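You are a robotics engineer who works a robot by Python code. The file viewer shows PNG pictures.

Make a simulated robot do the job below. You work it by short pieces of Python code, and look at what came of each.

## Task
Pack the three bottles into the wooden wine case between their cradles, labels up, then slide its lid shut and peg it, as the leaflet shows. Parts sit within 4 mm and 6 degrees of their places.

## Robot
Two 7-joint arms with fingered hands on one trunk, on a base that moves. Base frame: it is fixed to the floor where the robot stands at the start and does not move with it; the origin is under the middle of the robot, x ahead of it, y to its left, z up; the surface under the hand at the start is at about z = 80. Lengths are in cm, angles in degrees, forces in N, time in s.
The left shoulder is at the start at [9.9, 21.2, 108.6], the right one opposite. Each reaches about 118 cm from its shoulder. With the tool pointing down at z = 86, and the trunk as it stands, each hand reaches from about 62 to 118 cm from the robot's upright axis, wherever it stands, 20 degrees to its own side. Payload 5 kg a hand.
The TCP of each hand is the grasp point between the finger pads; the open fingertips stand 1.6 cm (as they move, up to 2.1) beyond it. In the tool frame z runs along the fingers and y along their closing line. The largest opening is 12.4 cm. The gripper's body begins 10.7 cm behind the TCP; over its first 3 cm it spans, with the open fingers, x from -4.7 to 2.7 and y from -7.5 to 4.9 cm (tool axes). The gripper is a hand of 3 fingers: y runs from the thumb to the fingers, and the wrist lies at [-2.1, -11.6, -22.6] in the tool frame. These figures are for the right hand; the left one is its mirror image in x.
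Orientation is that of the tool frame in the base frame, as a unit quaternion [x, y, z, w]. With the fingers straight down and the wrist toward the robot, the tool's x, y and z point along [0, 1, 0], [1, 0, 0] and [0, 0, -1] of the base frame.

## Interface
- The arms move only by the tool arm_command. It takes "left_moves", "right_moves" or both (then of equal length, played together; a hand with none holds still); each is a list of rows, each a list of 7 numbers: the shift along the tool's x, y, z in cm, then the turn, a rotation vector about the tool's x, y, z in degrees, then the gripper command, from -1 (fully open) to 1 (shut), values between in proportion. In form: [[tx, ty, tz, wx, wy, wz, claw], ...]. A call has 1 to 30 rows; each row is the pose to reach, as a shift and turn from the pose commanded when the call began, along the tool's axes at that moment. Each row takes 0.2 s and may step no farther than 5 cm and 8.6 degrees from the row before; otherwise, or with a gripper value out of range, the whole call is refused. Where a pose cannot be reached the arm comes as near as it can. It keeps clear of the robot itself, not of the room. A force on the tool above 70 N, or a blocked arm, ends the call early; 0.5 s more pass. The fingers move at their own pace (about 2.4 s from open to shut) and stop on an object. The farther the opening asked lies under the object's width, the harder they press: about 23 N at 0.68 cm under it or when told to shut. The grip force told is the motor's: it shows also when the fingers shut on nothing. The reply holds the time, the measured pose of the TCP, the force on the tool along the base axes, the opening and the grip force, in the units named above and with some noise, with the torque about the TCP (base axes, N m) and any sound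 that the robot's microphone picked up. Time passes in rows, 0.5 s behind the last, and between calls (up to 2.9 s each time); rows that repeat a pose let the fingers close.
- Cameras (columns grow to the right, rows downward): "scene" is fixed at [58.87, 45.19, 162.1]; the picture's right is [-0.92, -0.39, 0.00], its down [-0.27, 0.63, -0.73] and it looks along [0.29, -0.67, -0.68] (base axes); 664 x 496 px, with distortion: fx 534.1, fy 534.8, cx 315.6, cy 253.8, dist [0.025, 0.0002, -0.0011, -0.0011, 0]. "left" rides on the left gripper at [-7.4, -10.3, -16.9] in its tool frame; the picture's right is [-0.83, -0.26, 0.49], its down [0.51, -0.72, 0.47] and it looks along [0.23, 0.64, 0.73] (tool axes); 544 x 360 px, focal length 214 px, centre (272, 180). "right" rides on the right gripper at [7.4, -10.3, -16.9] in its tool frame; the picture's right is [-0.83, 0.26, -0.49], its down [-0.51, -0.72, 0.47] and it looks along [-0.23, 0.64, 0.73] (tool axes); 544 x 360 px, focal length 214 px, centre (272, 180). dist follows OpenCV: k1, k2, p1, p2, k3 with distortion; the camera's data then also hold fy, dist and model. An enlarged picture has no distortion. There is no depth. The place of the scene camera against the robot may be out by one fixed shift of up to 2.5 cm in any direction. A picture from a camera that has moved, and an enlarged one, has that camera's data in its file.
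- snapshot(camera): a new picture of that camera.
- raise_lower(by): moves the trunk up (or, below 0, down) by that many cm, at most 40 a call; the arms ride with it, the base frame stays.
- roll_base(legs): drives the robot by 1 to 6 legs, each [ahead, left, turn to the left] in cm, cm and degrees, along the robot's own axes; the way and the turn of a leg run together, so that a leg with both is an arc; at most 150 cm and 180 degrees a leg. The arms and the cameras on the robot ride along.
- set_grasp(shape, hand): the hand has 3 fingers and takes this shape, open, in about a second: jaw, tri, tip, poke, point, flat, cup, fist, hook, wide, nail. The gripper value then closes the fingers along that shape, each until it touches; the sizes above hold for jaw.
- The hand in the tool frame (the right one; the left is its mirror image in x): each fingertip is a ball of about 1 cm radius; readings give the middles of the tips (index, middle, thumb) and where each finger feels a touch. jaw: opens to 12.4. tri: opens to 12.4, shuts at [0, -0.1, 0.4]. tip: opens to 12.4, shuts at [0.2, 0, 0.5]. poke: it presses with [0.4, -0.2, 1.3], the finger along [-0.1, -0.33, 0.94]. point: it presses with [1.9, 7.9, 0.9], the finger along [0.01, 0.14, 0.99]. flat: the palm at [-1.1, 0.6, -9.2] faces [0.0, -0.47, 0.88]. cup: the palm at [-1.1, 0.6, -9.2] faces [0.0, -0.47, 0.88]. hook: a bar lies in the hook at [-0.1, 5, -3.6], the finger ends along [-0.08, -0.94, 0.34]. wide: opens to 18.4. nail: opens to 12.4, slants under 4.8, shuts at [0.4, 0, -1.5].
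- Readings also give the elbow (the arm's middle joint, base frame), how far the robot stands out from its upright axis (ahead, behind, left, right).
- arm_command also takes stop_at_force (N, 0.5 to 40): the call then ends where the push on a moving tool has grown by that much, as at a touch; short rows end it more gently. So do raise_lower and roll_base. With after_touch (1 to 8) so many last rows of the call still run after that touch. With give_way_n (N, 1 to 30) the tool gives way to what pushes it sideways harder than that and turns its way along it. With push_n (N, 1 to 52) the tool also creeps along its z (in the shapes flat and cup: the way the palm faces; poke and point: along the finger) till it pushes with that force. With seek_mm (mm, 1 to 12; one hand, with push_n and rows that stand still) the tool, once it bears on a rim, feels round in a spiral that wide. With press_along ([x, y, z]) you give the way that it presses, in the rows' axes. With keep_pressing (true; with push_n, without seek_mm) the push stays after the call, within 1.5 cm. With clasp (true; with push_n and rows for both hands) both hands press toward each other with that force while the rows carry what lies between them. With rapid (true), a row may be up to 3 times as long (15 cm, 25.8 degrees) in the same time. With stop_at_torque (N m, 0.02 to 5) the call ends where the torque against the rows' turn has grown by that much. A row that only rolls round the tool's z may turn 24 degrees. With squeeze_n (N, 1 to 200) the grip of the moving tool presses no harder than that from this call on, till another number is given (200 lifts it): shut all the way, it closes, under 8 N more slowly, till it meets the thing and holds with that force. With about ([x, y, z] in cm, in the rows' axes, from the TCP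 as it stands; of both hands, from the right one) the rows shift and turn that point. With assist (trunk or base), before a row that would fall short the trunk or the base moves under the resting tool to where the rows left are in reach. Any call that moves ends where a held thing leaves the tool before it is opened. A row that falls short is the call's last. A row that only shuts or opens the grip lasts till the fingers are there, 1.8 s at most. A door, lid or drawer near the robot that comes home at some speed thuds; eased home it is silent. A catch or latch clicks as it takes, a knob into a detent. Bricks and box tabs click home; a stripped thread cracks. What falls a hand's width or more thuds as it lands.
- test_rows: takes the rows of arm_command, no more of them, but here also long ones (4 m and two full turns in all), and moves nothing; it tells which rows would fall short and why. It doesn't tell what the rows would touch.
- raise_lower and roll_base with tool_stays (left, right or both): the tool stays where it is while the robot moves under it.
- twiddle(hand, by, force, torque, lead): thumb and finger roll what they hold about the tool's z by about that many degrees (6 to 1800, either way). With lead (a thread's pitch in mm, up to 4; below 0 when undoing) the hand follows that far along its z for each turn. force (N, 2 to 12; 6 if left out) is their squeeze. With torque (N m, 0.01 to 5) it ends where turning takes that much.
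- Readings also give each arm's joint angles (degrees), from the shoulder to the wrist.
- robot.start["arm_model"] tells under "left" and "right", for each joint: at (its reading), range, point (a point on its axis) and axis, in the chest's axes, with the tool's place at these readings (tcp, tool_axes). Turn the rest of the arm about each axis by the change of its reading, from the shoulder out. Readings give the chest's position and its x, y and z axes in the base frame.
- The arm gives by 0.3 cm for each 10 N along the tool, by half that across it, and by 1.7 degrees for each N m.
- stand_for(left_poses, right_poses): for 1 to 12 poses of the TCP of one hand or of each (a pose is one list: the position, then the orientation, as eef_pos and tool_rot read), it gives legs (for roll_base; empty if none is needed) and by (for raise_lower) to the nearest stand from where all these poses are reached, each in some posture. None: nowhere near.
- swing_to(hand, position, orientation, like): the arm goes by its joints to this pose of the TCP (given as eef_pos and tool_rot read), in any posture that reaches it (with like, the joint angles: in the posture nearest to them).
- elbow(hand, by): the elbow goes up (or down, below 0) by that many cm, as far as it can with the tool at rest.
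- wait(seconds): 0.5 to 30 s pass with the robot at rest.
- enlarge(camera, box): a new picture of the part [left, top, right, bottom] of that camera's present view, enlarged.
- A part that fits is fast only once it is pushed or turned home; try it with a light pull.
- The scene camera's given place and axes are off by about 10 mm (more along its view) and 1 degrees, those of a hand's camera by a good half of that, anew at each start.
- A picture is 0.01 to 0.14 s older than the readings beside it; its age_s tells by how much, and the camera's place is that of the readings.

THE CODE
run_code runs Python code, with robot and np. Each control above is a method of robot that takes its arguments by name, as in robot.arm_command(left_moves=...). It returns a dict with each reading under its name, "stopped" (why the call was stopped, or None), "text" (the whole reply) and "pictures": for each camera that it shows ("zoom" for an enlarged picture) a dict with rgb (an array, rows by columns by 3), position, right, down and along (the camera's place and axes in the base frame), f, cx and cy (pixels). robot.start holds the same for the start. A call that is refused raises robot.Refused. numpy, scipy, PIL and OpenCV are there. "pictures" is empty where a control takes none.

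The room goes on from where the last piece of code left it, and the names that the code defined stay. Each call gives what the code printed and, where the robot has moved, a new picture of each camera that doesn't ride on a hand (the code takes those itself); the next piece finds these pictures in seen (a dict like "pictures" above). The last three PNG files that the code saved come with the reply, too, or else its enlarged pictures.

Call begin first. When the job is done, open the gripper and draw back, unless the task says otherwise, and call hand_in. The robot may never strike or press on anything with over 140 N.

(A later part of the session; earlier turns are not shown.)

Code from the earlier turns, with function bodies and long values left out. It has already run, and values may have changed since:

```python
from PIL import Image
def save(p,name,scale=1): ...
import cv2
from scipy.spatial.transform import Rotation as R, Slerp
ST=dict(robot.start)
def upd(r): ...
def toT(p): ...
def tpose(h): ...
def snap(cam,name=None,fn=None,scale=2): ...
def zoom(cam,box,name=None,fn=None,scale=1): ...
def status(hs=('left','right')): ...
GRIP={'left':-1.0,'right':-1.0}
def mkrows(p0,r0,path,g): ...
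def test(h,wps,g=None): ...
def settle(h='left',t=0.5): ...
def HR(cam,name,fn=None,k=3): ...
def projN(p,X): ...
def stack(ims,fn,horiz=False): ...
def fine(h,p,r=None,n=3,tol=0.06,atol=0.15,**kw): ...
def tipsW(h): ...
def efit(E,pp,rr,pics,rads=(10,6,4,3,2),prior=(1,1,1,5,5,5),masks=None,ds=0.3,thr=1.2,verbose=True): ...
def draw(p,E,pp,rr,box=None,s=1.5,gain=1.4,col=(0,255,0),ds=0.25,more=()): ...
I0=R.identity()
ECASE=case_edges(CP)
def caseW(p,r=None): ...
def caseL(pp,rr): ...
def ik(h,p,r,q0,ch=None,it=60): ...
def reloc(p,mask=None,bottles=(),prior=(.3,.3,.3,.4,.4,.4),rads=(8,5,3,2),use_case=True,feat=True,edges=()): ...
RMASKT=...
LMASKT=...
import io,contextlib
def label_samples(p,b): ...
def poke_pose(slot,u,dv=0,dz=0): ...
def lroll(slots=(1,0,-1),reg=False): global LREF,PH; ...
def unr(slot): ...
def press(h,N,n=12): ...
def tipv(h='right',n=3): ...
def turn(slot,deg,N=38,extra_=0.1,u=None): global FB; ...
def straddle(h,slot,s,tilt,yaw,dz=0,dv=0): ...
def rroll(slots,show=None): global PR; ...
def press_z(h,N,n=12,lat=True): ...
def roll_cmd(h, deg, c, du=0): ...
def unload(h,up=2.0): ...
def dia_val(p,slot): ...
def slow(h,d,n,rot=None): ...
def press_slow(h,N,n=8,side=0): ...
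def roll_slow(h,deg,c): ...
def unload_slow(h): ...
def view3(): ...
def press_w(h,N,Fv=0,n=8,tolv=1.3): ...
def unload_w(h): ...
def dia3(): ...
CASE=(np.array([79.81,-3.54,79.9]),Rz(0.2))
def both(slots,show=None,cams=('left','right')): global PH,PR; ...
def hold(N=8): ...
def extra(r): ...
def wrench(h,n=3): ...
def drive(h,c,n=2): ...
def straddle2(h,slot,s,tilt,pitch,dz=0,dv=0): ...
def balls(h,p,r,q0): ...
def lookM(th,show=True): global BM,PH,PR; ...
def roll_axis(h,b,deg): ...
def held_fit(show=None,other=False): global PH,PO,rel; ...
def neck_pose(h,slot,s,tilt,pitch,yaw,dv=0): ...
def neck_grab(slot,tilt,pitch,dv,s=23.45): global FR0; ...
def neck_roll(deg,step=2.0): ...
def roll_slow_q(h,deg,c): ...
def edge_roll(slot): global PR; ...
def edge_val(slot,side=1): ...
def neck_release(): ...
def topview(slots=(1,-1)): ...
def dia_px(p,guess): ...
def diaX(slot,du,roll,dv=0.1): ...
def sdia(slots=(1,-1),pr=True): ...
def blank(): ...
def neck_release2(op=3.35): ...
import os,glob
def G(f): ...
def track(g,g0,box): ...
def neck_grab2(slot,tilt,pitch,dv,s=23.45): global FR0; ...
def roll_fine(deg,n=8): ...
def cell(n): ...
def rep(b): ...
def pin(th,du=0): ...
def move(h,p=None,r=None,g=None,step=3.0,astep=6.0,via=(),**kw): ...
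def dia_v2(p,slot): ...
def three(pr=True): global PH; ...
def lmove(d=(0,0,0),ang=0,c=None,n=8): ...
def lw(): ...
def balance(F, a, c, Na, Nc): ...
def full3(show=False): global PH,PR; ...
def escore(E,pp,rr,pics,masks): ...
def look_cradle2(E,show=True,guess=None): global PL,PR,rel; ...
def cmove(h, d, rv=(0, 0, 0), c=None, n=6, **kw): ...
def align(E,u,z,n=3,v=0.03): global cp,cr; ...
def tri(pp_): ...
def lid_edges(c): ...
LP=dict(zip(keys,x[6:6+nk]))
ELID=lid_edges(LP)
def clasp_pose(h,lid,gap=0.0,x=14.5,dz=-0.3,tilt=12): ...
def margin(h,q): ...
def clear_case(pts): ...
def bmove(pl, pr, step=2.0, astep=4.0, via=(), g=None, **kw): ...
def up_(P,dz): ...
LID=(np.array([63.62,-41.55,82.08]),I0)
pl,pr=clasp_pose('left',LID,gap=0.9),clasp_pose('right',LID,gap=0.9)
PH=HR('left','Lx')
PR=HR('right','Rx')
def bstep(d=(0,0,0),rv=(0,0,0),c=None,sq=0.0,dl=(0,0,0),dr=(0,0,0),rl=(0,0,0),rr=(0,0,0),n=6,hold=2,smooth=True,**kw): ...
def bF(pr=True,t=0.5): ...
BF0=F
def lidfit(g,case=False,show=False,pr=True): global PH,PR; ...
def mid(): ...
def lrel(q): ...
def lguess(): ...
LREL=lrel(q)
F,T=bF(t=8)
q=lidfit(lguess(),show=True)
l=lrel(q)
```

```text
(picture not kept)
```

```python
def keep(F,N=12.5):
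    s=(F['left'][1]-F['right'][1])/2
    if abs(s-N)>1.5: bstep(sq=np.clip((N-s)*0.13,-.4,.6),n=4); F,T=bF()
    return F
def ok_hold(F): 
    return all(ST[h+'_touch'] and ST[h+'_touch'][0] and ST[h+'_touch'][2] for h in('left','right')) and (F['left'][1]-F['right'][1])/2>7
good=True
for d in ([0,0,3],[0,0,5],[0,0,4.5]):
    bstep(d=d,n=8); F,T=bF(); F=keep(F); good=ok_hold(F)
    if not good: break
q=lidfit(lguess()); l=lrel(q); print(l[0],l[1].as_rotvec(degrees=True)); snap('scene',fn='a.png',scale=1.5); status(); blank()
```

```text
L [-0.1 12.5 -1.7] Tz 22 [1, 0, 1]  R [  0.2 -12.7  -1.7] Tz -23 [1, 0, 1]  sum [ 0.1 -0.2 -3.4] gap 27.05
  L [-0.5 13.  -1.2] Tz 23 [1, 0, 1]  R [  0.1 -12.9  -0.9] Tz -19 [1, 0, 1]  sum [-0.4  0.1 -2.1] gap 26.73
  L [-0.2 12.8 -1.2] Tz 23 [1, 0, 1]  R [  0.3 -12.9  -1.6] Tz -21 [1, 0, 1]  sum [ 0.1 -0.  -2.8] gap 26.79
  lid [ 63.63 -41.68  95.22] rv [ 0.17 -0.31  0.17] score 306
[-14.51  -0.06   0.22] [ 0.67 -0.27  0.28]
left p [ 78.16 -28.25  94.89] rv/DOWN [-11.65   0.01   0.8 ] F [-0.16 13.7  -0.8 ] T [ 0.02 -0.05  0.18] open 6.67 grip 0.4
    q [87.4, 7.2, -56.3, 60.4, 34.7, -67.0, 48.7] elbow [ 31.96   5.56 110.81]
right p [ 78.11 -55.04  95.12] rv/DOWN [11.78 -0.23 -0.44] F [ -0.79 -12.14  -1.1 ] T [-0.    0.03 -0.22] open 6.74 grip 0.8
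    q [92.4, 43.6, -67.6, 62.5, 72.4, -51.8, 20.9] elbow [ 22.77 -70.63 117.19]
at 4096 s; pictures: scene, a.png, z.png
```

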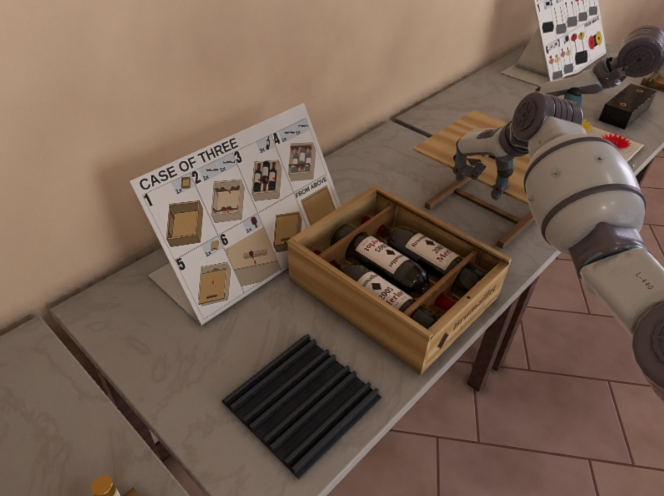

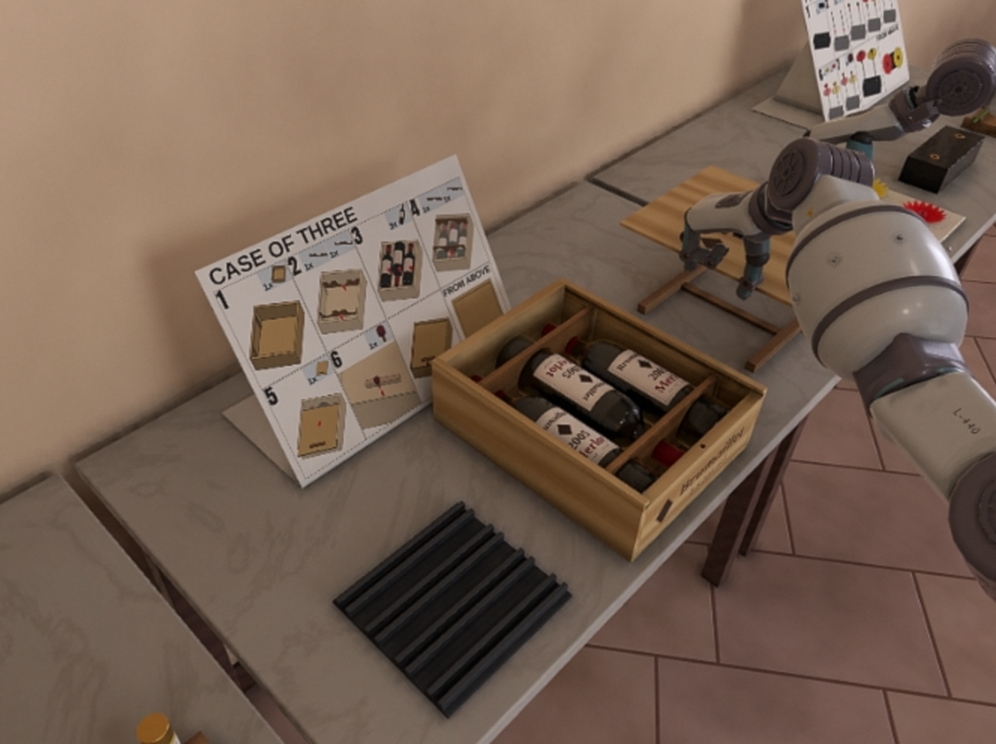

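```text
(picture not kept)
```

```python
LREL=l; D=np.array([62.76-LP['L']-2.5-q[0][0],-3.7-q[0][1],0]); print(D)
for h in('left','right'):
    p0,r0=tpose(h); test(h,[(p0+D*t,r0) for t in(.33,.66,1)]+[(p0+D+[0,0,-5],r0),(p0+D+[13,0,-5],r0)])
for i in range(6):
    r=bstep(d=D/6,n=12); F,T=bF(); F=keep(F); good=ok_hold(F) and not r['stopped'] and 'out of reach' not in r['text']
    if not good: print('HALT',i); break
q=lidfit(lguess(),case=True,show=True); l=lrel(q); print(l[0],l[1].as_rotvec(degrees=True)); status(); blank()
```

```text
[-35.65  37.98   0.  ]
every row is in reach
left fingertips at the last pose, as now bent (base frame): [[59.5, -13.4, 89.6], [55.9, -9.3, 95.5], [51.4, -9.9, 89.6]]
every row is in reach
right fingertips at the last pose, as now bent (base frame): [[49.2, -37.4, 89.9], [43.9, -38.0, 95.8], [40.9, -34.5, 89.9]]
  L [-0.2 12.  -1.2] Tz 16 [1, 0, 1]  R [  0.3 -12.4  -1.3] Tz -26 [1, 0, 1]  sum [ 0.1 -0.4 -2.5] gap 26.96
  L [ 0.1 11.8 -1.2] Tz 16 [1, 0, 1]  R [  0.4 -12.   -1.4] Tz -23 [1, 0, 1]  sum [ 0.4 -0.1 -2.5] gap 26.92
  L [-0.5 12.1 -1.4] Tz 15 [1, 0, 1]  R [  0.6 -12.1  -1.5] Tz -24 [1, 0, 1]  sum [ 0.1 -0.  -2.9] gap 26.83
  L [-0.8 10.9 -1.1] Tz 9 [1, 0, 1]  R [  0.5 -10.9  -1.3] Tz -23 [1, 0, 1]  sum [-0.3  0.1 -2.4] gap 26.91
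  L [-0.5 12.7 -1.4] Tz 12 [1, 0, 1]  R [  0.6 -13.1  -1.6] Tz -31 [1, 0, 1]  sum [ 0.1 -0.3 -3.1] gap 26.86
  L [-0.6 13.6 -1.8] Tz 16 [1, 0, 1]  R [  0.8 -13.3  -1.4] Tz -34 [1, 0, 1]  sum [ 0.2  0.3 -3.2] gap 26.77
  L [-0.6 11.9 -1.3] Tz 18 [1, 0, 1]  R [  0.7 -12.   -1.1] Tz -30 [1, 0, 1]  sum [ 0.1 -0.1 -2.4] gap 26.93
  lid [28.09 -3.5  95.46] rv [-0.32 -0.48 -0.77] score 280
[-14.45  -0.12   0.2 ] [ 0.03 -0.56  0.25]
left p [42.79  9.83 95.16] rv/DOWN [-11.9    0.04   0.64] F [-0.33 12.24 -1.4 ] T [0.02 0.01 0.15] open 6.83 grip 0.3
    q [54.0, 71.7, -41.1, 127.8, 49.6, -61.7, 58.2] elbow [ -1.03  47.   115.46]
right p [ 42.31 -17.11  95.32] rv/DOWN [11.65 -0.01 -0.6 ] F [  0.61 -12.13  -1.  ] T [-0.01  0.04 -0.29] open 6.77 grip 1.0
    q [84.6, 38.2, -76.4, 127.4, 33.9, -85.7, 87.7] elbow [ 23.2  -66.7  110.99]
at 4119 s; pictures: scene, a.png, b.png, z.png
```

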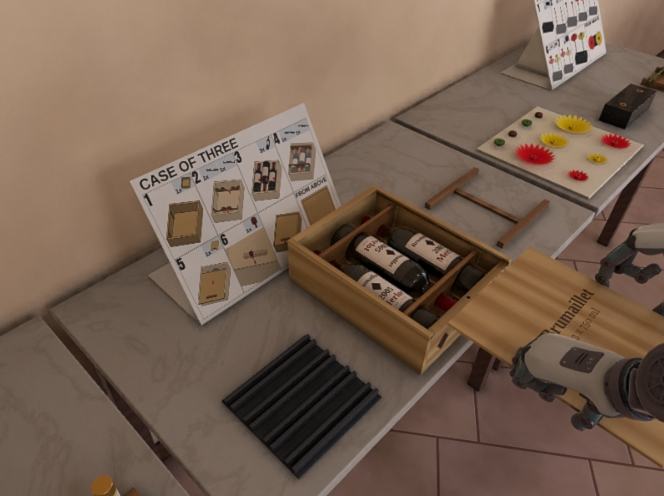

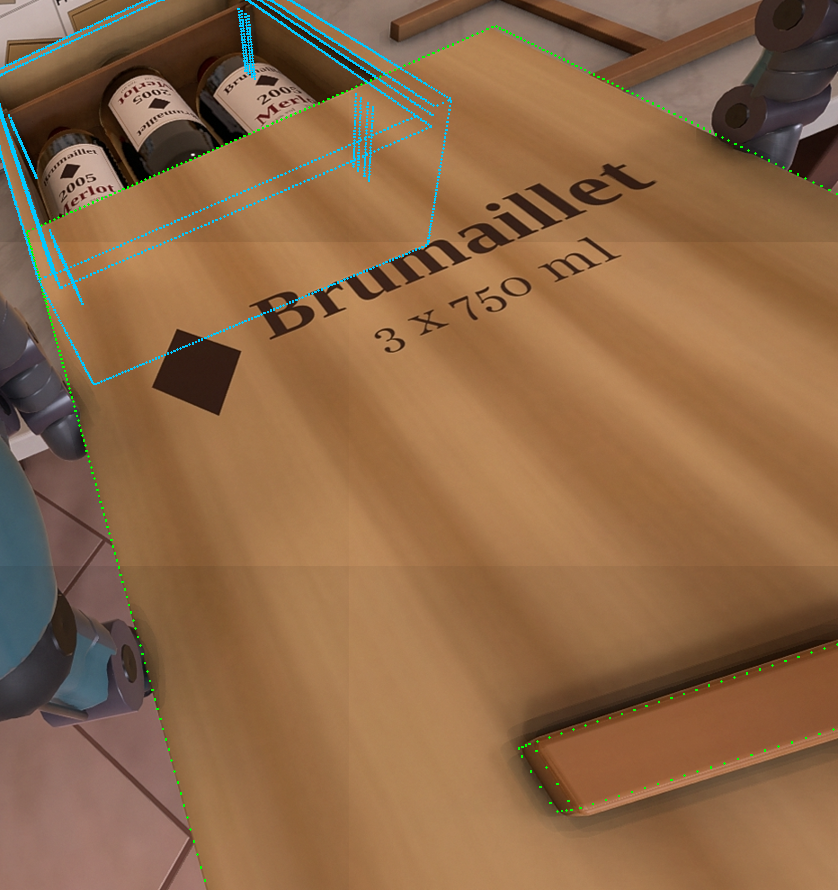

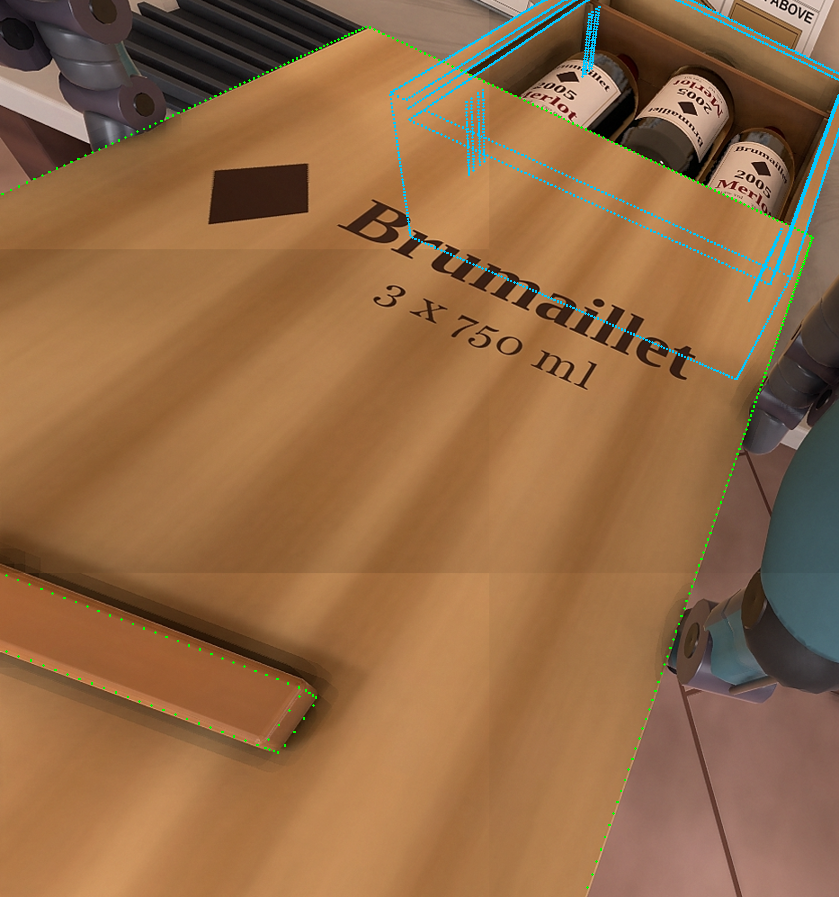

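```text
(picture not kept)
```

```python
LREL=l
def corners(q,pr=True):
    o=[caseL(q[0]+q[1].apply([LP['L'],s*LP['hw'],0]),I0)[0]+[17.05,0,0] for s in(1,-1)]; rv=(CASE[1].inv()*q[1]).as_rotvec(degrees=True)
    if pr: print('  front top corners (u past face, v, z): L',o[0].round(2),'R',o[1].round(2),'roll/pitch/yaw',rv.round(2))
    return o,rv
def lid_to(q,cornerL,rv,gain=1.0,n=10,**kw):
    r1=CASE[1]*R.from_rotvec(np.radians(rv)); c0=q[0]+q[1].apply([LP['L'],LP['hw'],0]); c1=caseW(np.array(cornerL)-[17.05,0,0])
    return bstep(d=(c1-c0)*gain,rv=(r1*q[1].inv()).as_rotvec(degrees=True)*gain,c=c0,n=n,**kw)
corners(q)
lid_to(q,[-1.0,11.95,10.75],[0,0,-2.6],n=14); F,T=bF(); F=keep(F)
q=lidfit(lguess(),case=True,show=True); LREL=lrel(q); corners(q); blank()
```

```text
front top corners (u past face, v, z): L [-2.17 12.43 15.76] R [ -2.6  -13.08  15.9 ] roll/pitch/yaw [-0.32 -0.48 -0.97]
  L [-0.4 12.3 -0.8] Tz 12 [1, 0, 1]  R [  0.1 -12.5  -1.5] Tz -31 [1, 0, 1]  sum [-0.4 -0.2 -2.3] gap 26.75
  lid [28.85 -3.15 90.55] rv [-0.1  -0.11 -2.29] score 296
  front top corners (u past face, v, z): L [-1.1 11.9 10.7] R [ -2.21 -13.59  10.74] roll/pitch/yaw [-0.1  -0.11 -2.49]
at 4123 s; pictures: scene, a.png, b.png, z.png
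```

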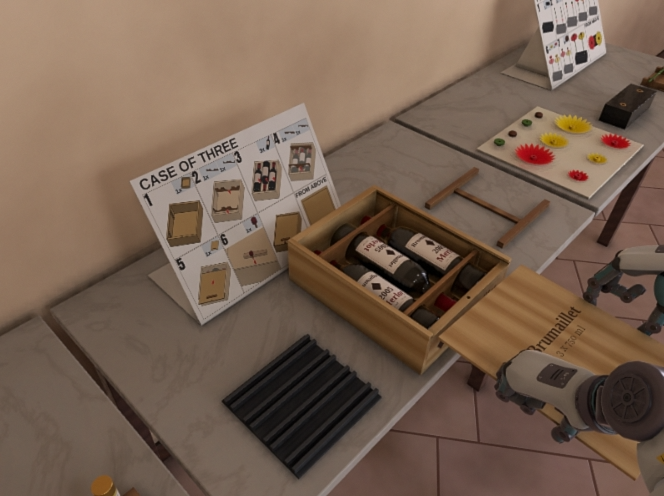

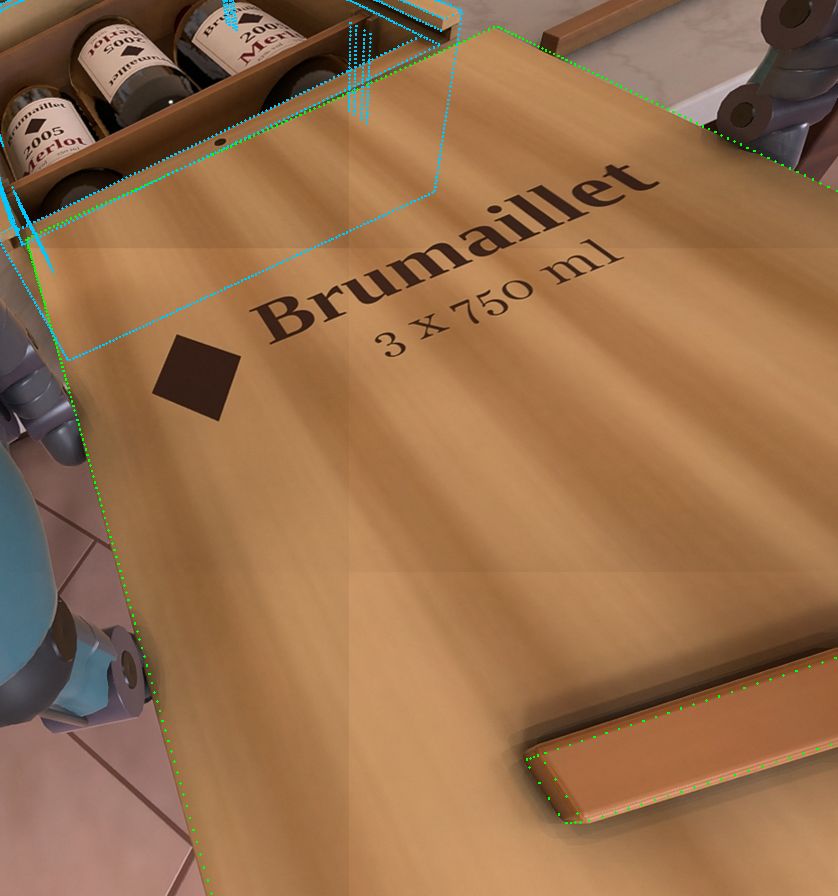

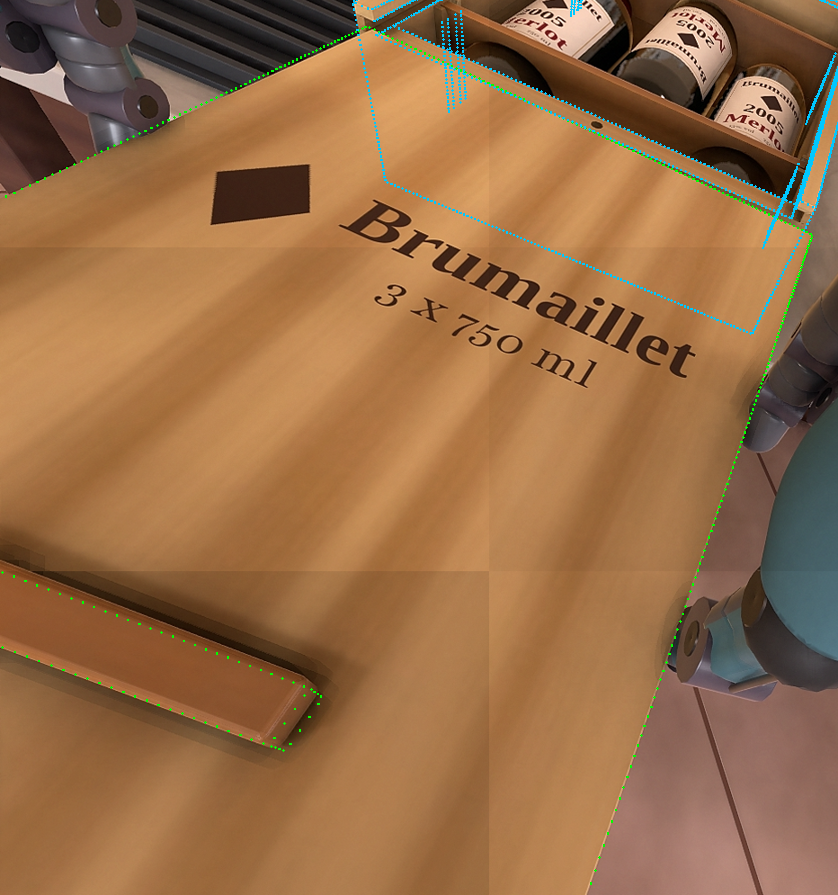

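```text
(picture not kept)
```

```python
def corner_zoom(fn='a.png',w=14):
    rows=[]
    for cam,p in(('left',PH),('right',PR)):
        ims=[]
        for s in(1,-1):
            uv=projN(p,np.array([caseW([-17.05,s*12.6,10.2])]))[0]/3
            x0=float(np.clip(uv[0]-w*1.5,0,544-3*w)); y0=float(np.clip(uv[1]-w,0,360-2*w))
            z=zoom(cam,[x0,y0,x0+3*w,y0+2*w]); ims.append(Image.fromarray(np.clip(np.asarray(z['rgb'])*1.3,0,255).astype('uint8')))
        stack(ims,'c.png',True); rows.append(Image.open('c.png').copy())
    stack(rows,fn)
bstep(d=[1.7,0,-0.1],n=10,smooth=False,stop_at_force=2.5); F,T=bF()
q=lidfit(lguess(),case=True); LREL=lrel(q); corners(q); corner_zoom(w=20); os.remove('c.png'); blank()
```

```text
L [-0.4 12.8 -0.9] Tz 14 [1, 0, 1]  R [  0.2 -12.8  -1.6] Tz -32 [1, 0, 1]  sum [-0.2 -0.  -2.5] gap 26.85
  lid [30.54 -2.96 90.48] rv [-0.2  -0.06 -2.58] score 305
  front top corners (u past face, v, z): L [ 0.65 11.93 10.57] R [ -0.58 -13.56  10.66] roll/pitch/yaw [-0.2  -0.06 -2.78]
at 4127 s; pictures: scene, a.png, z.png
```

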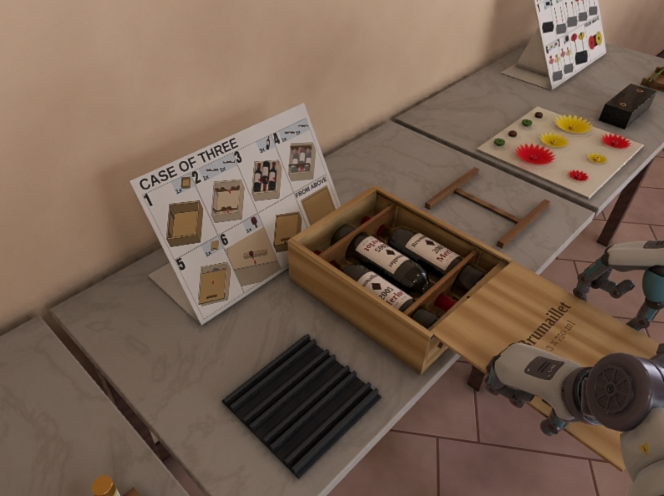

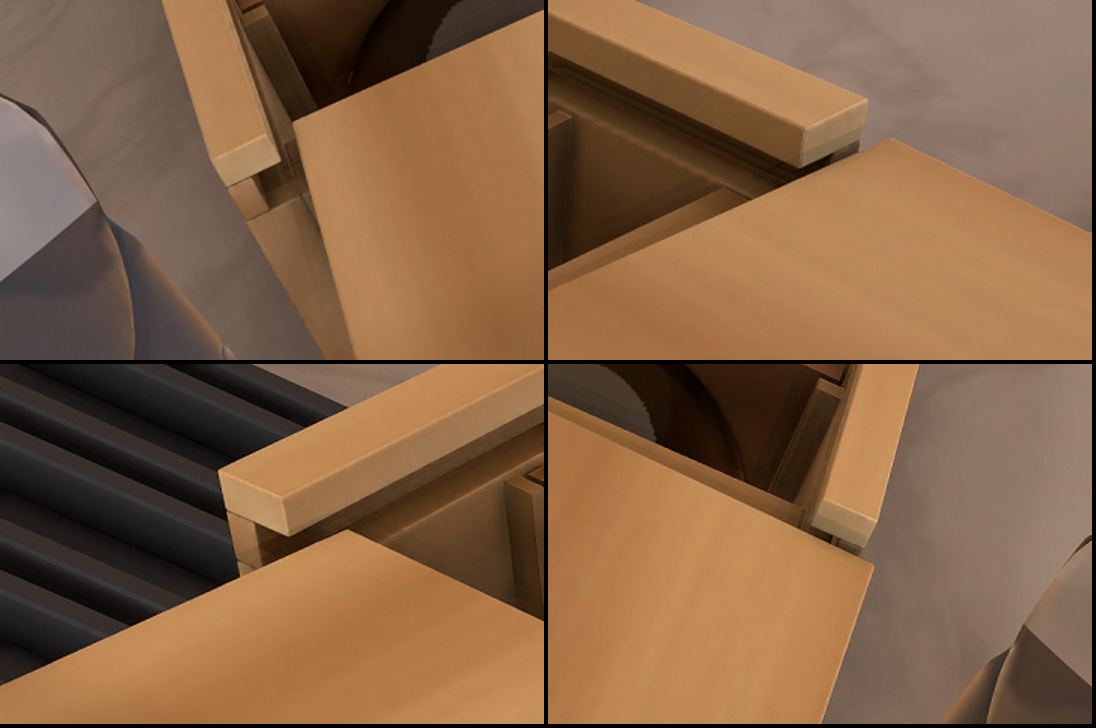

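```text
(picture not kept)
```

```python
def bW(n=4,pr=True):
    Fs=[];Ts=[]
    for i in range(n):
        F,T=bF(pr=False); Fs.append([F['left'],F['right']]); Ts.append([T['left'],T['right']])
    F=np.mean(Fs,0); T=np.mean(Ts,0); tc=[[int(t is not None) for t in (ST[h+'_touch'] or [None]*3)] for h in('left','right')]
    if pr: print('  L',F[0].round(1),' R',F[1].round(1),' sum',F.sum(0).round(1),'Ty',T[:,1].round(0),'sumTy %.1f'%T[:,1].sum(),tc)
    return F,T
Fw0,Tw0=bW(6)
for i in range(6):
    bstep(d=[0,0,-0.1],n=4); Fw,Tw=bW()
    if Tw[:,1].sum()-Tw0[:,1].sum()<-9: break
q=lidfit(lguess(),case=True); LREL=lrel(q); corners(q); blank()
```

```text
L [-0.1 12.7 -1.3]  R [  0.3 -12.9  -1.4]  sum [ 0.2 -0.2 -2.6] Ty [2. 2.] sumTy 4.2 [[1, 0, 1], [1, 0, 1]]
  L [-0.2 12.2 -1.3]  R [  0.1 -12.1  -1.4]  sum [-0.   0.  -2.7] Ty [-1.  1.] sumTy 0.8 [[1, 0, 1], [1, 0, 1]]
  L [-0.1 11.1 -1. ]  R [  0.4 -11.4  -1.2]  sum [ 0.3 -0.3 -2.2] Ty [-1.  2.] sumTy 1.2 [[1, 0, 1], [1, 0, 1]]
  L [-0.1 11.6 -0.8]  R [  0.5 -11.6  -1. ]  sum [ 0.4  0.  -1.8] Ty [-8. -4.] sumTy -11.7 [[1, 0, 1], [1, 0, 1]]
  lid [30.64 -3.05 90.13] rv [-0.01 -0.23 -2.36] score 329
  front top corners (u past face, v, z): L [ 0.71 11.97 10.36] R [ -0.43 -13.52  10.36] roll/pitch/yaw [-0.01 -0.23 -2.56]
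at 4140 s; pictures: scene, z.png
```

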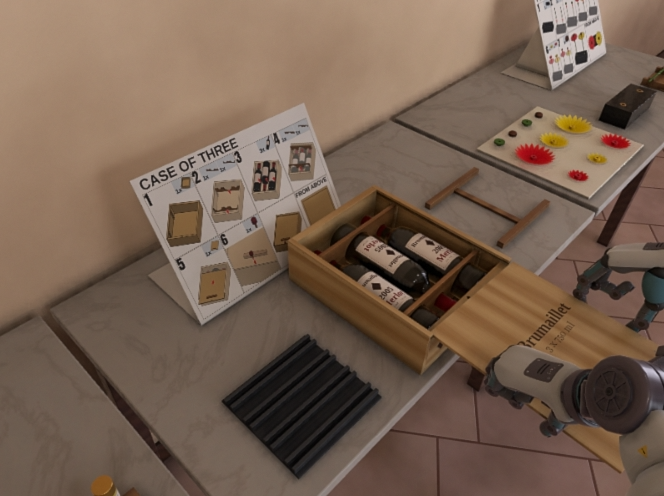

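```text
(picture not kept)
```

```python
for i in range(4):
    bstep(d=[0,0.22,0],n=5); Fw,Tw=bW(2); q=lidfit(lguess(),case=True,pr=False); LREL=lrel(q); o,rv=corners(q)
    if o[0][1]>12.72 or Fw.sum(0)[1]<-1.8: break
corner_zoom(w=20); os.remove('c.png'); blank()
```

```text
L [-0.1 12.4 -0.5]  R [  0.4 -12.8  -1.1]  sum [ 0.3 -0.4 -1.7] Ty [-5. -2.] sumTy -6.6 [[1, 0, 1], [1, 0, 1]]
  front top corners (u past face, v, z): L [ 0.8  12.12 10.33] R [ -0.42 -13.36  10.39] roll/pitch/yaw [-0.12 -0.21 -2.74]
  L [-0.4 13.6 -1. ]  R [  0.7 -13.6  -1. ]  sum [ 0.3  0.  -2. ] Ty [-4. -3.] sumTy -6.6 [[1, 0, 1], [1, 0, 1]]
  front top corners (u past face, v, z): L [ 0.7  12.35 10.32] R [ -0.48 -13.13  10.7 ] roll/pitch/yaw [-0.84 -0.04 -2.67]
  L [-0.4 12.5 -0.6]  R [  0.6 -12.8  -1.4]  sum [ 0.1 -0.3 -2. ] Ty [-4.  1.] sumTy -2.5 [[1, 0, 1], [1, 0, 1]]
  front top corners (u past face, v, z): L [ 0.7  12.5  10.39] R [ -0.47 -12.99  10.38] roll/pitch/yaw [ 0.02 -0.36 -2.64]
  L [-0.5 11.6 -0.5]  R [  0.6 -11.7  -1.3]  sum [ 0.1 -0.2 -1.9] Ty [-4. -3.] sumTy -6.8 [[1, 0, 1], [1, 0, 1]]
  front top corners (u past face, v, z): L [ 0.66 12.73 10.38] R [ -0.5  -12.75  10.41] roll/pitch/yaw [-0.09 -0.39 -2.61]
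at 4152 s; pictures: scene, a.png, z.png
```

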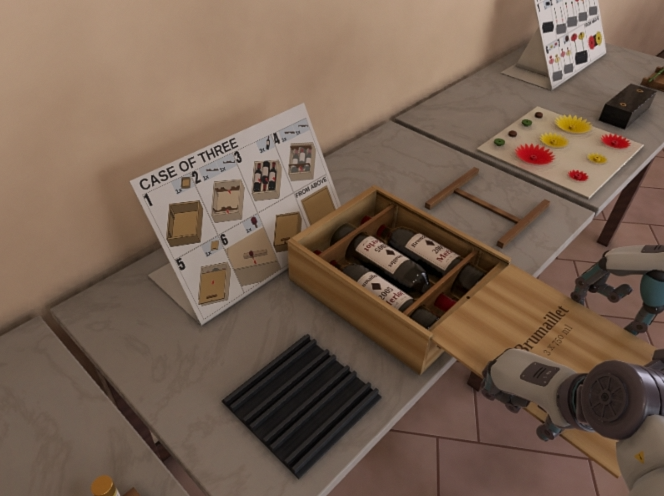

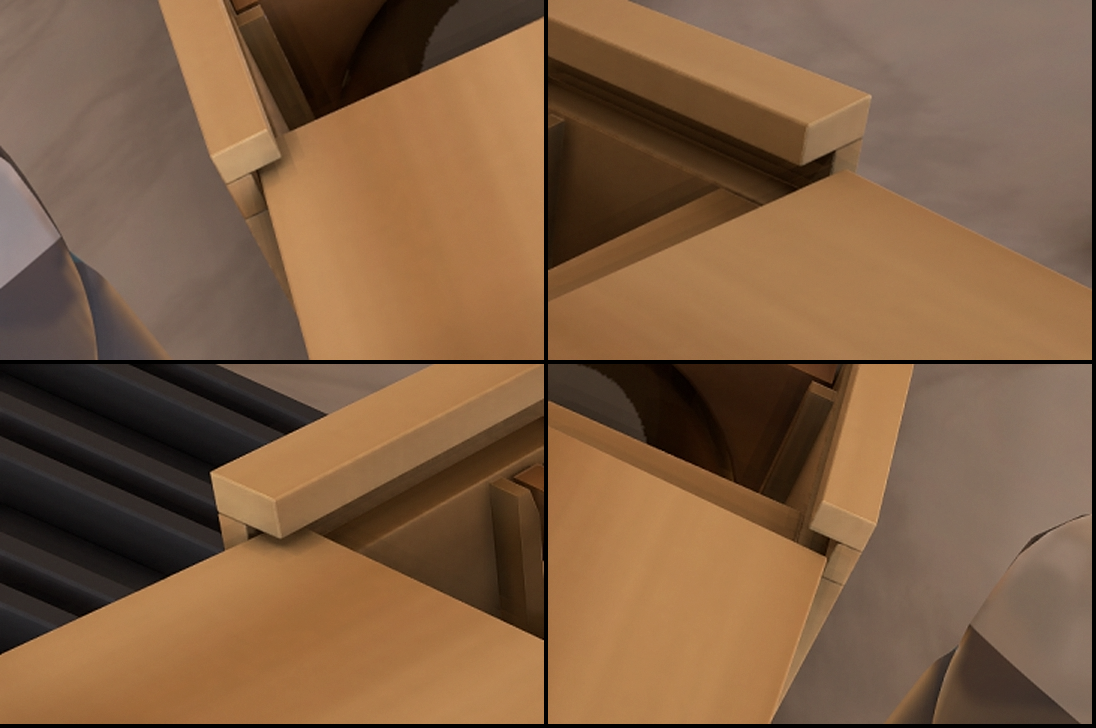

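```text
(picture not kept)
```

```python
cL=q[0]+q[1].apply([LP['L'],LP['hw'],0])
bstep(dr=[0,0,-0.08],n=3); Fw,Tw=bW(2)
for i in range(4):
    bstep(rv=[0,0,0.65],c=cL,n=6); Fw,Tw=bW(2); q=lidfit(lguess(),case=True,pr=False); LREL=lrel(q); o,rv=corners(q)
    if Fw.sum(0)[0]<-2 or abs(Fw.sum(0)[1])>2.5: break
corner_zoom(w=20); os.remove('c.png'); blank()
```

```text
L [-0.6 11.  -1.1]  R [  0.2 -11.1  -0.9]  sum [-0.4 -0.1 -1.9] Ty [-9. -1.] sumTy -10.4 [[1, 0, 1], [1, 0, 1]]
  L [-0.7 12.3 -0.9]  R [  0.4 -12.3  -0.5]  sum [-0.2 -0.1 -1.4] Ty [-6. -5.] sumTy -10.8 [[1, 0, 1], [1, 0, 1]]
  front top corners (u past face, v, z): L [ 0.69 12.67 10.4 ] R [ -0.28 -12.83  10.44] roll/pitch/yaw [-0.08 -0.26 -2.16]
  L [-0.5 12.1 -1.3]  R [  0.2 -12.   -0.8]  sum [-0.3  0.1 -2. ] Ty [-3. -6.] sumTy -9.4 [[1, 0, 1], [1, 0, 1]]
  front top corners (u past face, v, z): L [ 0.68 12.81 10.47] R [  0.17 -12.7   10.39] roll/pitch/yaw [ 0.17 -0.75 -1.16]
  L [-0.6 12.5 -1. ]  R [  0.4 -11.9  -0.6]  sum [-0.2  0.6 -1.6] Ty [-3. -1.] sumTy -4.0 [[1, 0, 1], [1, 0, 1]]
  front top corners (u past face, v, z): L [ 0.78 12.85 10.37] R [  0.58 -12.67  10.32] roll/pitch/yaw [ 0.12 -0.29 -0.43]
  L [-0.4 10.9 -1. ]  R [  0.2 -11.4  -0.5]  sum [-0.2 -0.5 -1.6] Ty [-4. -4.] sumTy -8.4 [[1, 0, 1], [1, 0, 1]]
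  front top corners (u past face, v, z): L [ 0.66 12.8  10.46] R [  0.64 -12.71  10.41] roll/pitch/yaw [ 0.11 -0.67 -0.06]
at 4167 s; pictures: scene, a.png, z.png
```

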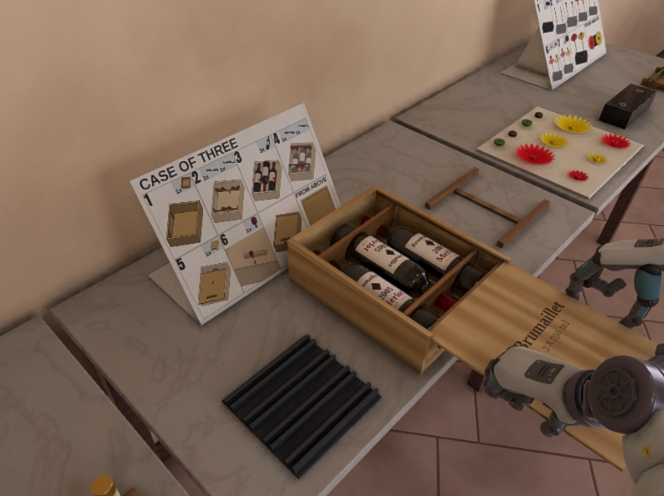

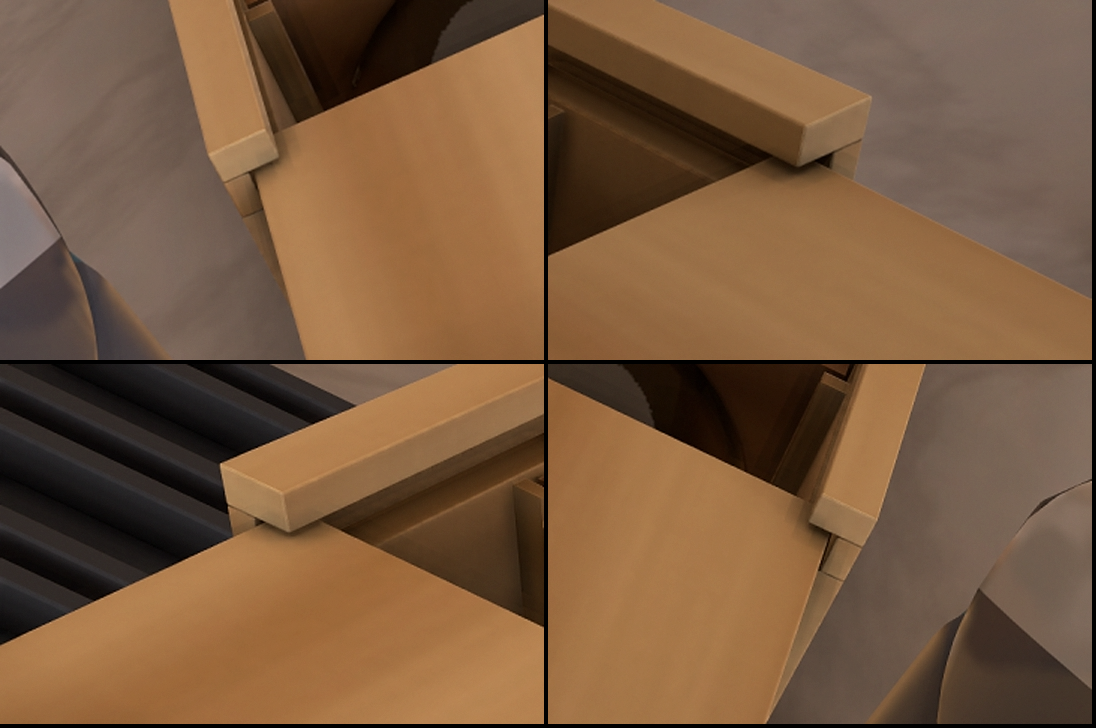

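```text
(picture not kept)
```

```python
ux=CASE[1].apply([1,0,0]); adv=0.65
bstep(d=[0,0,0.1],n=3)
while adv<10.2:
    s=min(1.6,10.4-adv); r=bstep(d=ux*s,n=8,smooth=False,stop_at_force=4); adv+=s; Fw,Tw=bW(2); S=Fw.sum(0)
    if r['stopped'] or S[0]<-4: print('HALT'); break
    c=np.array([0,np.clip(S[1]*0.06,-.1,.1) if abs(S[1])>0.7 else 0,np.clip((S[2]+2.2)*0.05,-.1,.1) if abs(S[2]+2.2)>0.8 else 0]); sq=np.clip((12-(Fw[0][1]-Fw[1][1])/2)*0.12,-.3,.3)
    if np.any(c) or abs(sq)>0.15: bstep(d=c,sq=sq,n=3)
    if not all(ST[h+'_touch'] and ST[h+'_touch'][0] and ST[h+'_touch'][2] for h in('left','right')): print('touch lost'); break
q=lidfit(lguess(),case=True,show=True); LREL=lrel(q); corners(q); print(ST['left_touch'],ST['right_touch']); blank()
```

```text
L [-0.9 11.8 -1.4]  R [  0.5 -11.8  -1.6]  sum [-0.4 -0.  -2.9] Ty [2. 5.] sumTy 7.1 [[1, 0, 1], [1, 0, 1]]
  L [-0.6 11.6 -0.9]  R [  0.7 -11.6  -1.2]  sum [ 0.1  0.1 -2.1] Ty [-1.  2.] sumTy 1.8 [[1, 0, 1], [1, 0, 1]]
  L [-0.5 11.8 -1. ]  R [  0.8 -12.1  -1.1]  sum [ 0.3 -0.2 -2.1] Ty [2. 1.] sumTy 2.6 [[1, 0, 1], [1, 0, 1]]
  L [-0.7 14.  -1.1]  R [  0.6 -13.9  -1.4]  sum [-0.2  0.1 -2.5] Ty [3. 0.] sumTy 3.3 [[1, 0, 1], [1, 0, 1]]
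  L [-0.5 10.4 -1.2]  R [  1.  -10.6  -1.2]  sum [ 0.5 -0.2 -2.4] Ty [ 0. -0.] sumTy -0.2 [[1, 0, 1], [1, 0, 1]]
  L [-0.3 12.7 -2.7]  R [  0.1 -12.7  -0.6]  sum [-0.3 -0.  -3.3] Ty [-0.  1.] sumTy 0.7 [[1, 0, 1], [1, 0, 1]]
  lid [40.68 -3.83 90.45] rv [0.44 0.22 0.85] score 290
  front top corners (u past face, v, z): L [10.06 12.97 10.52] R [ 10.35 -12.54  10.33] roll/pitch/yaw [0.44 0.22 0.65]
[[-0.59, 4.59, 0.09], None, [-0.49, -4.63, 0.17]] [[0.58, 4.69, 0.17], None, [0.58, -4.52, 0.31]]
at 4191 s; pictures: scene, a.png, b.png, z.png
```

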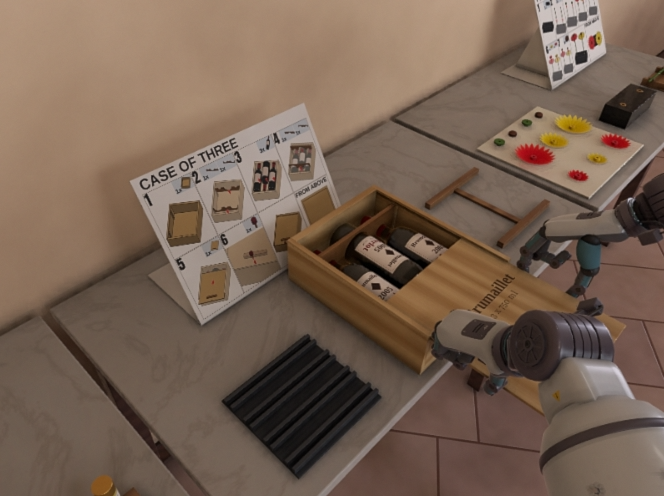

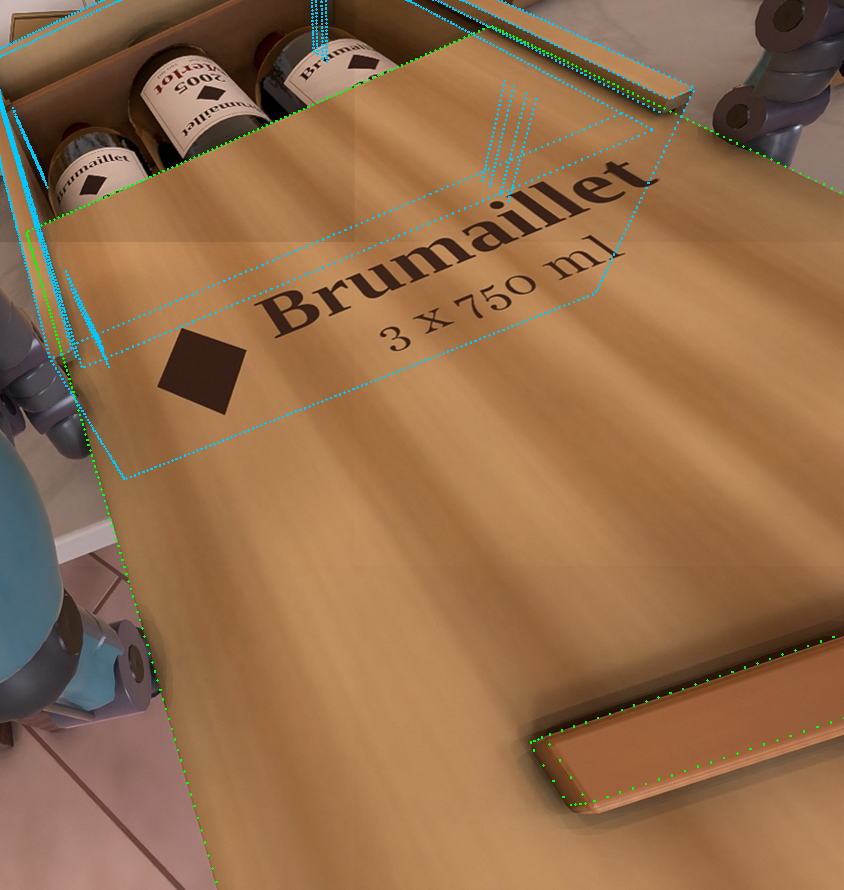

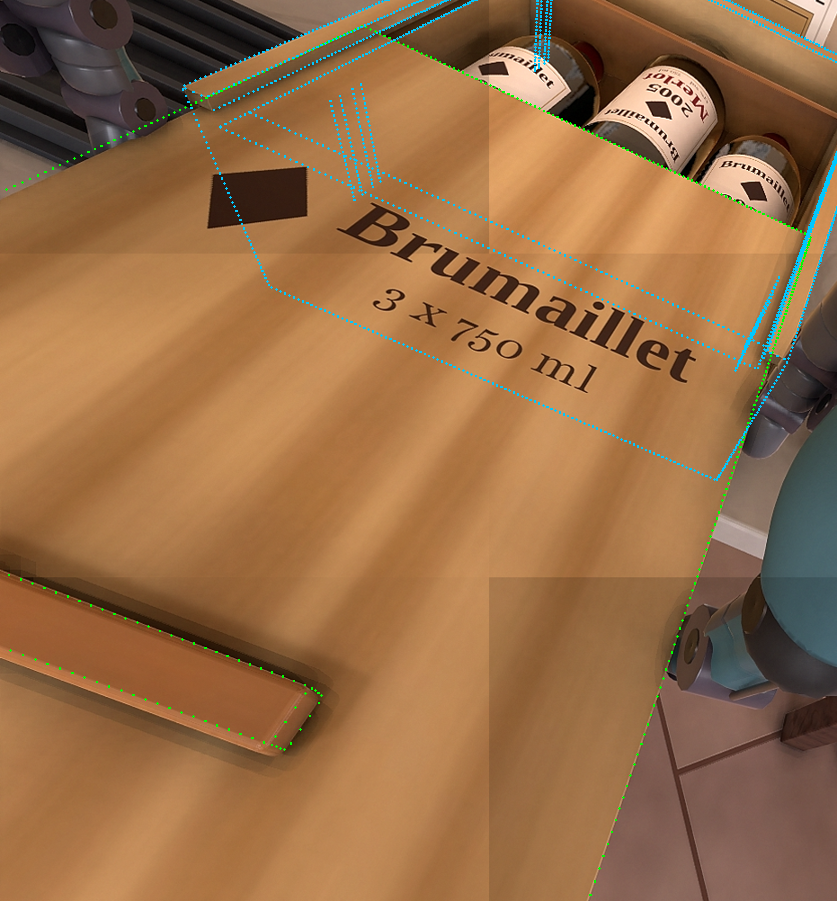

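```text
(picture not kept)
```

```python
bstep(d=[0,0,-0.1],dl=[0,0,-0.1],n=4); bW(2)
for i in range(4):
    bstep(sq=-0.55,n=6); Fw,Tw=bW(1)
bstep(sq=-2.0,n=8); bW(2)
q2=lidfit(q,case=True); corners(q2)
bstep(sq=-4.0,d=[-1,0,0],n=6); bstep(d=[0,0,13],n=10); snap('scene',fn='a.png',scale=1.5); status(); blank()
```

```text
L [-0.8 11.3  0.1]  R [  0.6 -11.   -1.4]  sum [-0.2  0.3 -1.3] Ty [-4. -1.] sumTy -5.2 [[1, 0, 1], [1, 0, 1]]
  L [-0.5  6.9 -0.3]  R [ 0.6 -7.3 -1.6]  sum [ 0.1 -0.4 -1.9] Ty [-2. -1.] sumTy -3.0 [[1, 0, 1], [1, 0, 1]]
  L [-0.5  2.3 -0.6]  R [ 0.2 -3.1 -0.9]  sum [-0.3 -0.7 -1.5] Ty [-4.  2.] sumTy -1.3 [[1, 0, 1], [1, 0, 1]]
  L [ 0.1  0.7 -0.5]  R [ 0.1 -0.6 -0.7]  sum [ 0.2  0.1 -1.1] Ty [-4.  3.] sumTy -1.1 [[0, 0, 1], [1, 0, 1]]
  L [-0.4 -0.1 -0.4]  R [ 0.3 -0.  -0.2]  sum [-0.2 -0.1 -0.6] Ty [2. 1.] sumTy 2.8 [[0, 0, 0], [0, 0, 0]]
  L [-0.3 -0.2  0.1]  R [ 0.3 -0.1 -0. ]  sum [-0.1 -0.3  0. ] Ty [-3.  0.] sumTy -2.2 [[0, 0, 0], [0, 0, 0]]
  lid [40.64 -3.96 90.27] rv [ 0.38 -0.11  1.19] score 251
  front top corners (u past face, v, z): L [ 9.94 13.03 10.52] R [ 10.38 -12.48  10.35] roll/pitch/yaw [ 0.38 -0.11  0.99]
left p [ 54.36  13.88 102.66] rv/DOWN [-11.52   0.61   1.21] F [ 0.45  0.5  -0.4 ] T [ 0.    0.   -0.01] open 6.92 grip 0.1
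    q [68.7, 63.3, -40.7, 111.3, 60.2, -69.7, 44.0] elbow [  6.62  44.01 114.66]
right p [ 53.89 -20.72 102.82] rv/DOWN [12.33  0.78  0.86] F [-0.17 -0.39 -0.8 ] T [-0.01  0.03 -0.01] open 6.99 grip 0.0
    q [92.9, 39.2, -71.6, 113.7, 47.6, -78.2, 74.4] elbow [ 25.04 -67.57 116.82]
at 4210 s; pictures: scene, a.png, z.png
```

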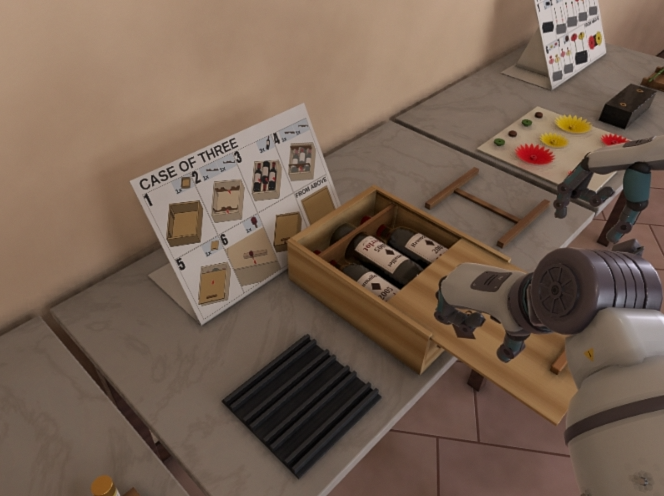

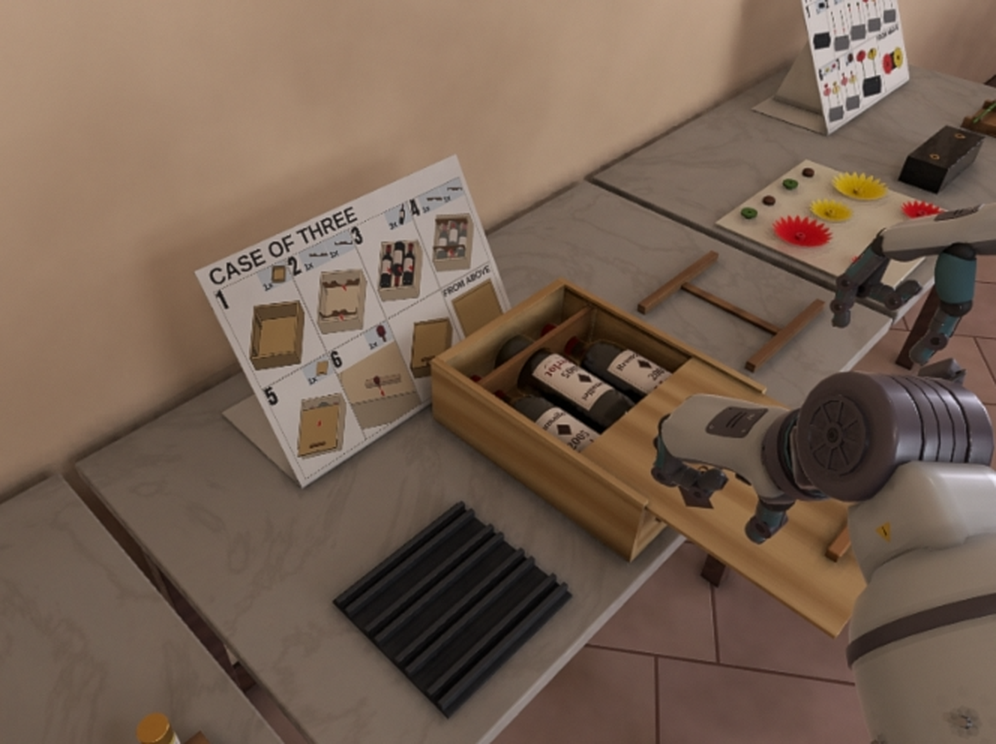

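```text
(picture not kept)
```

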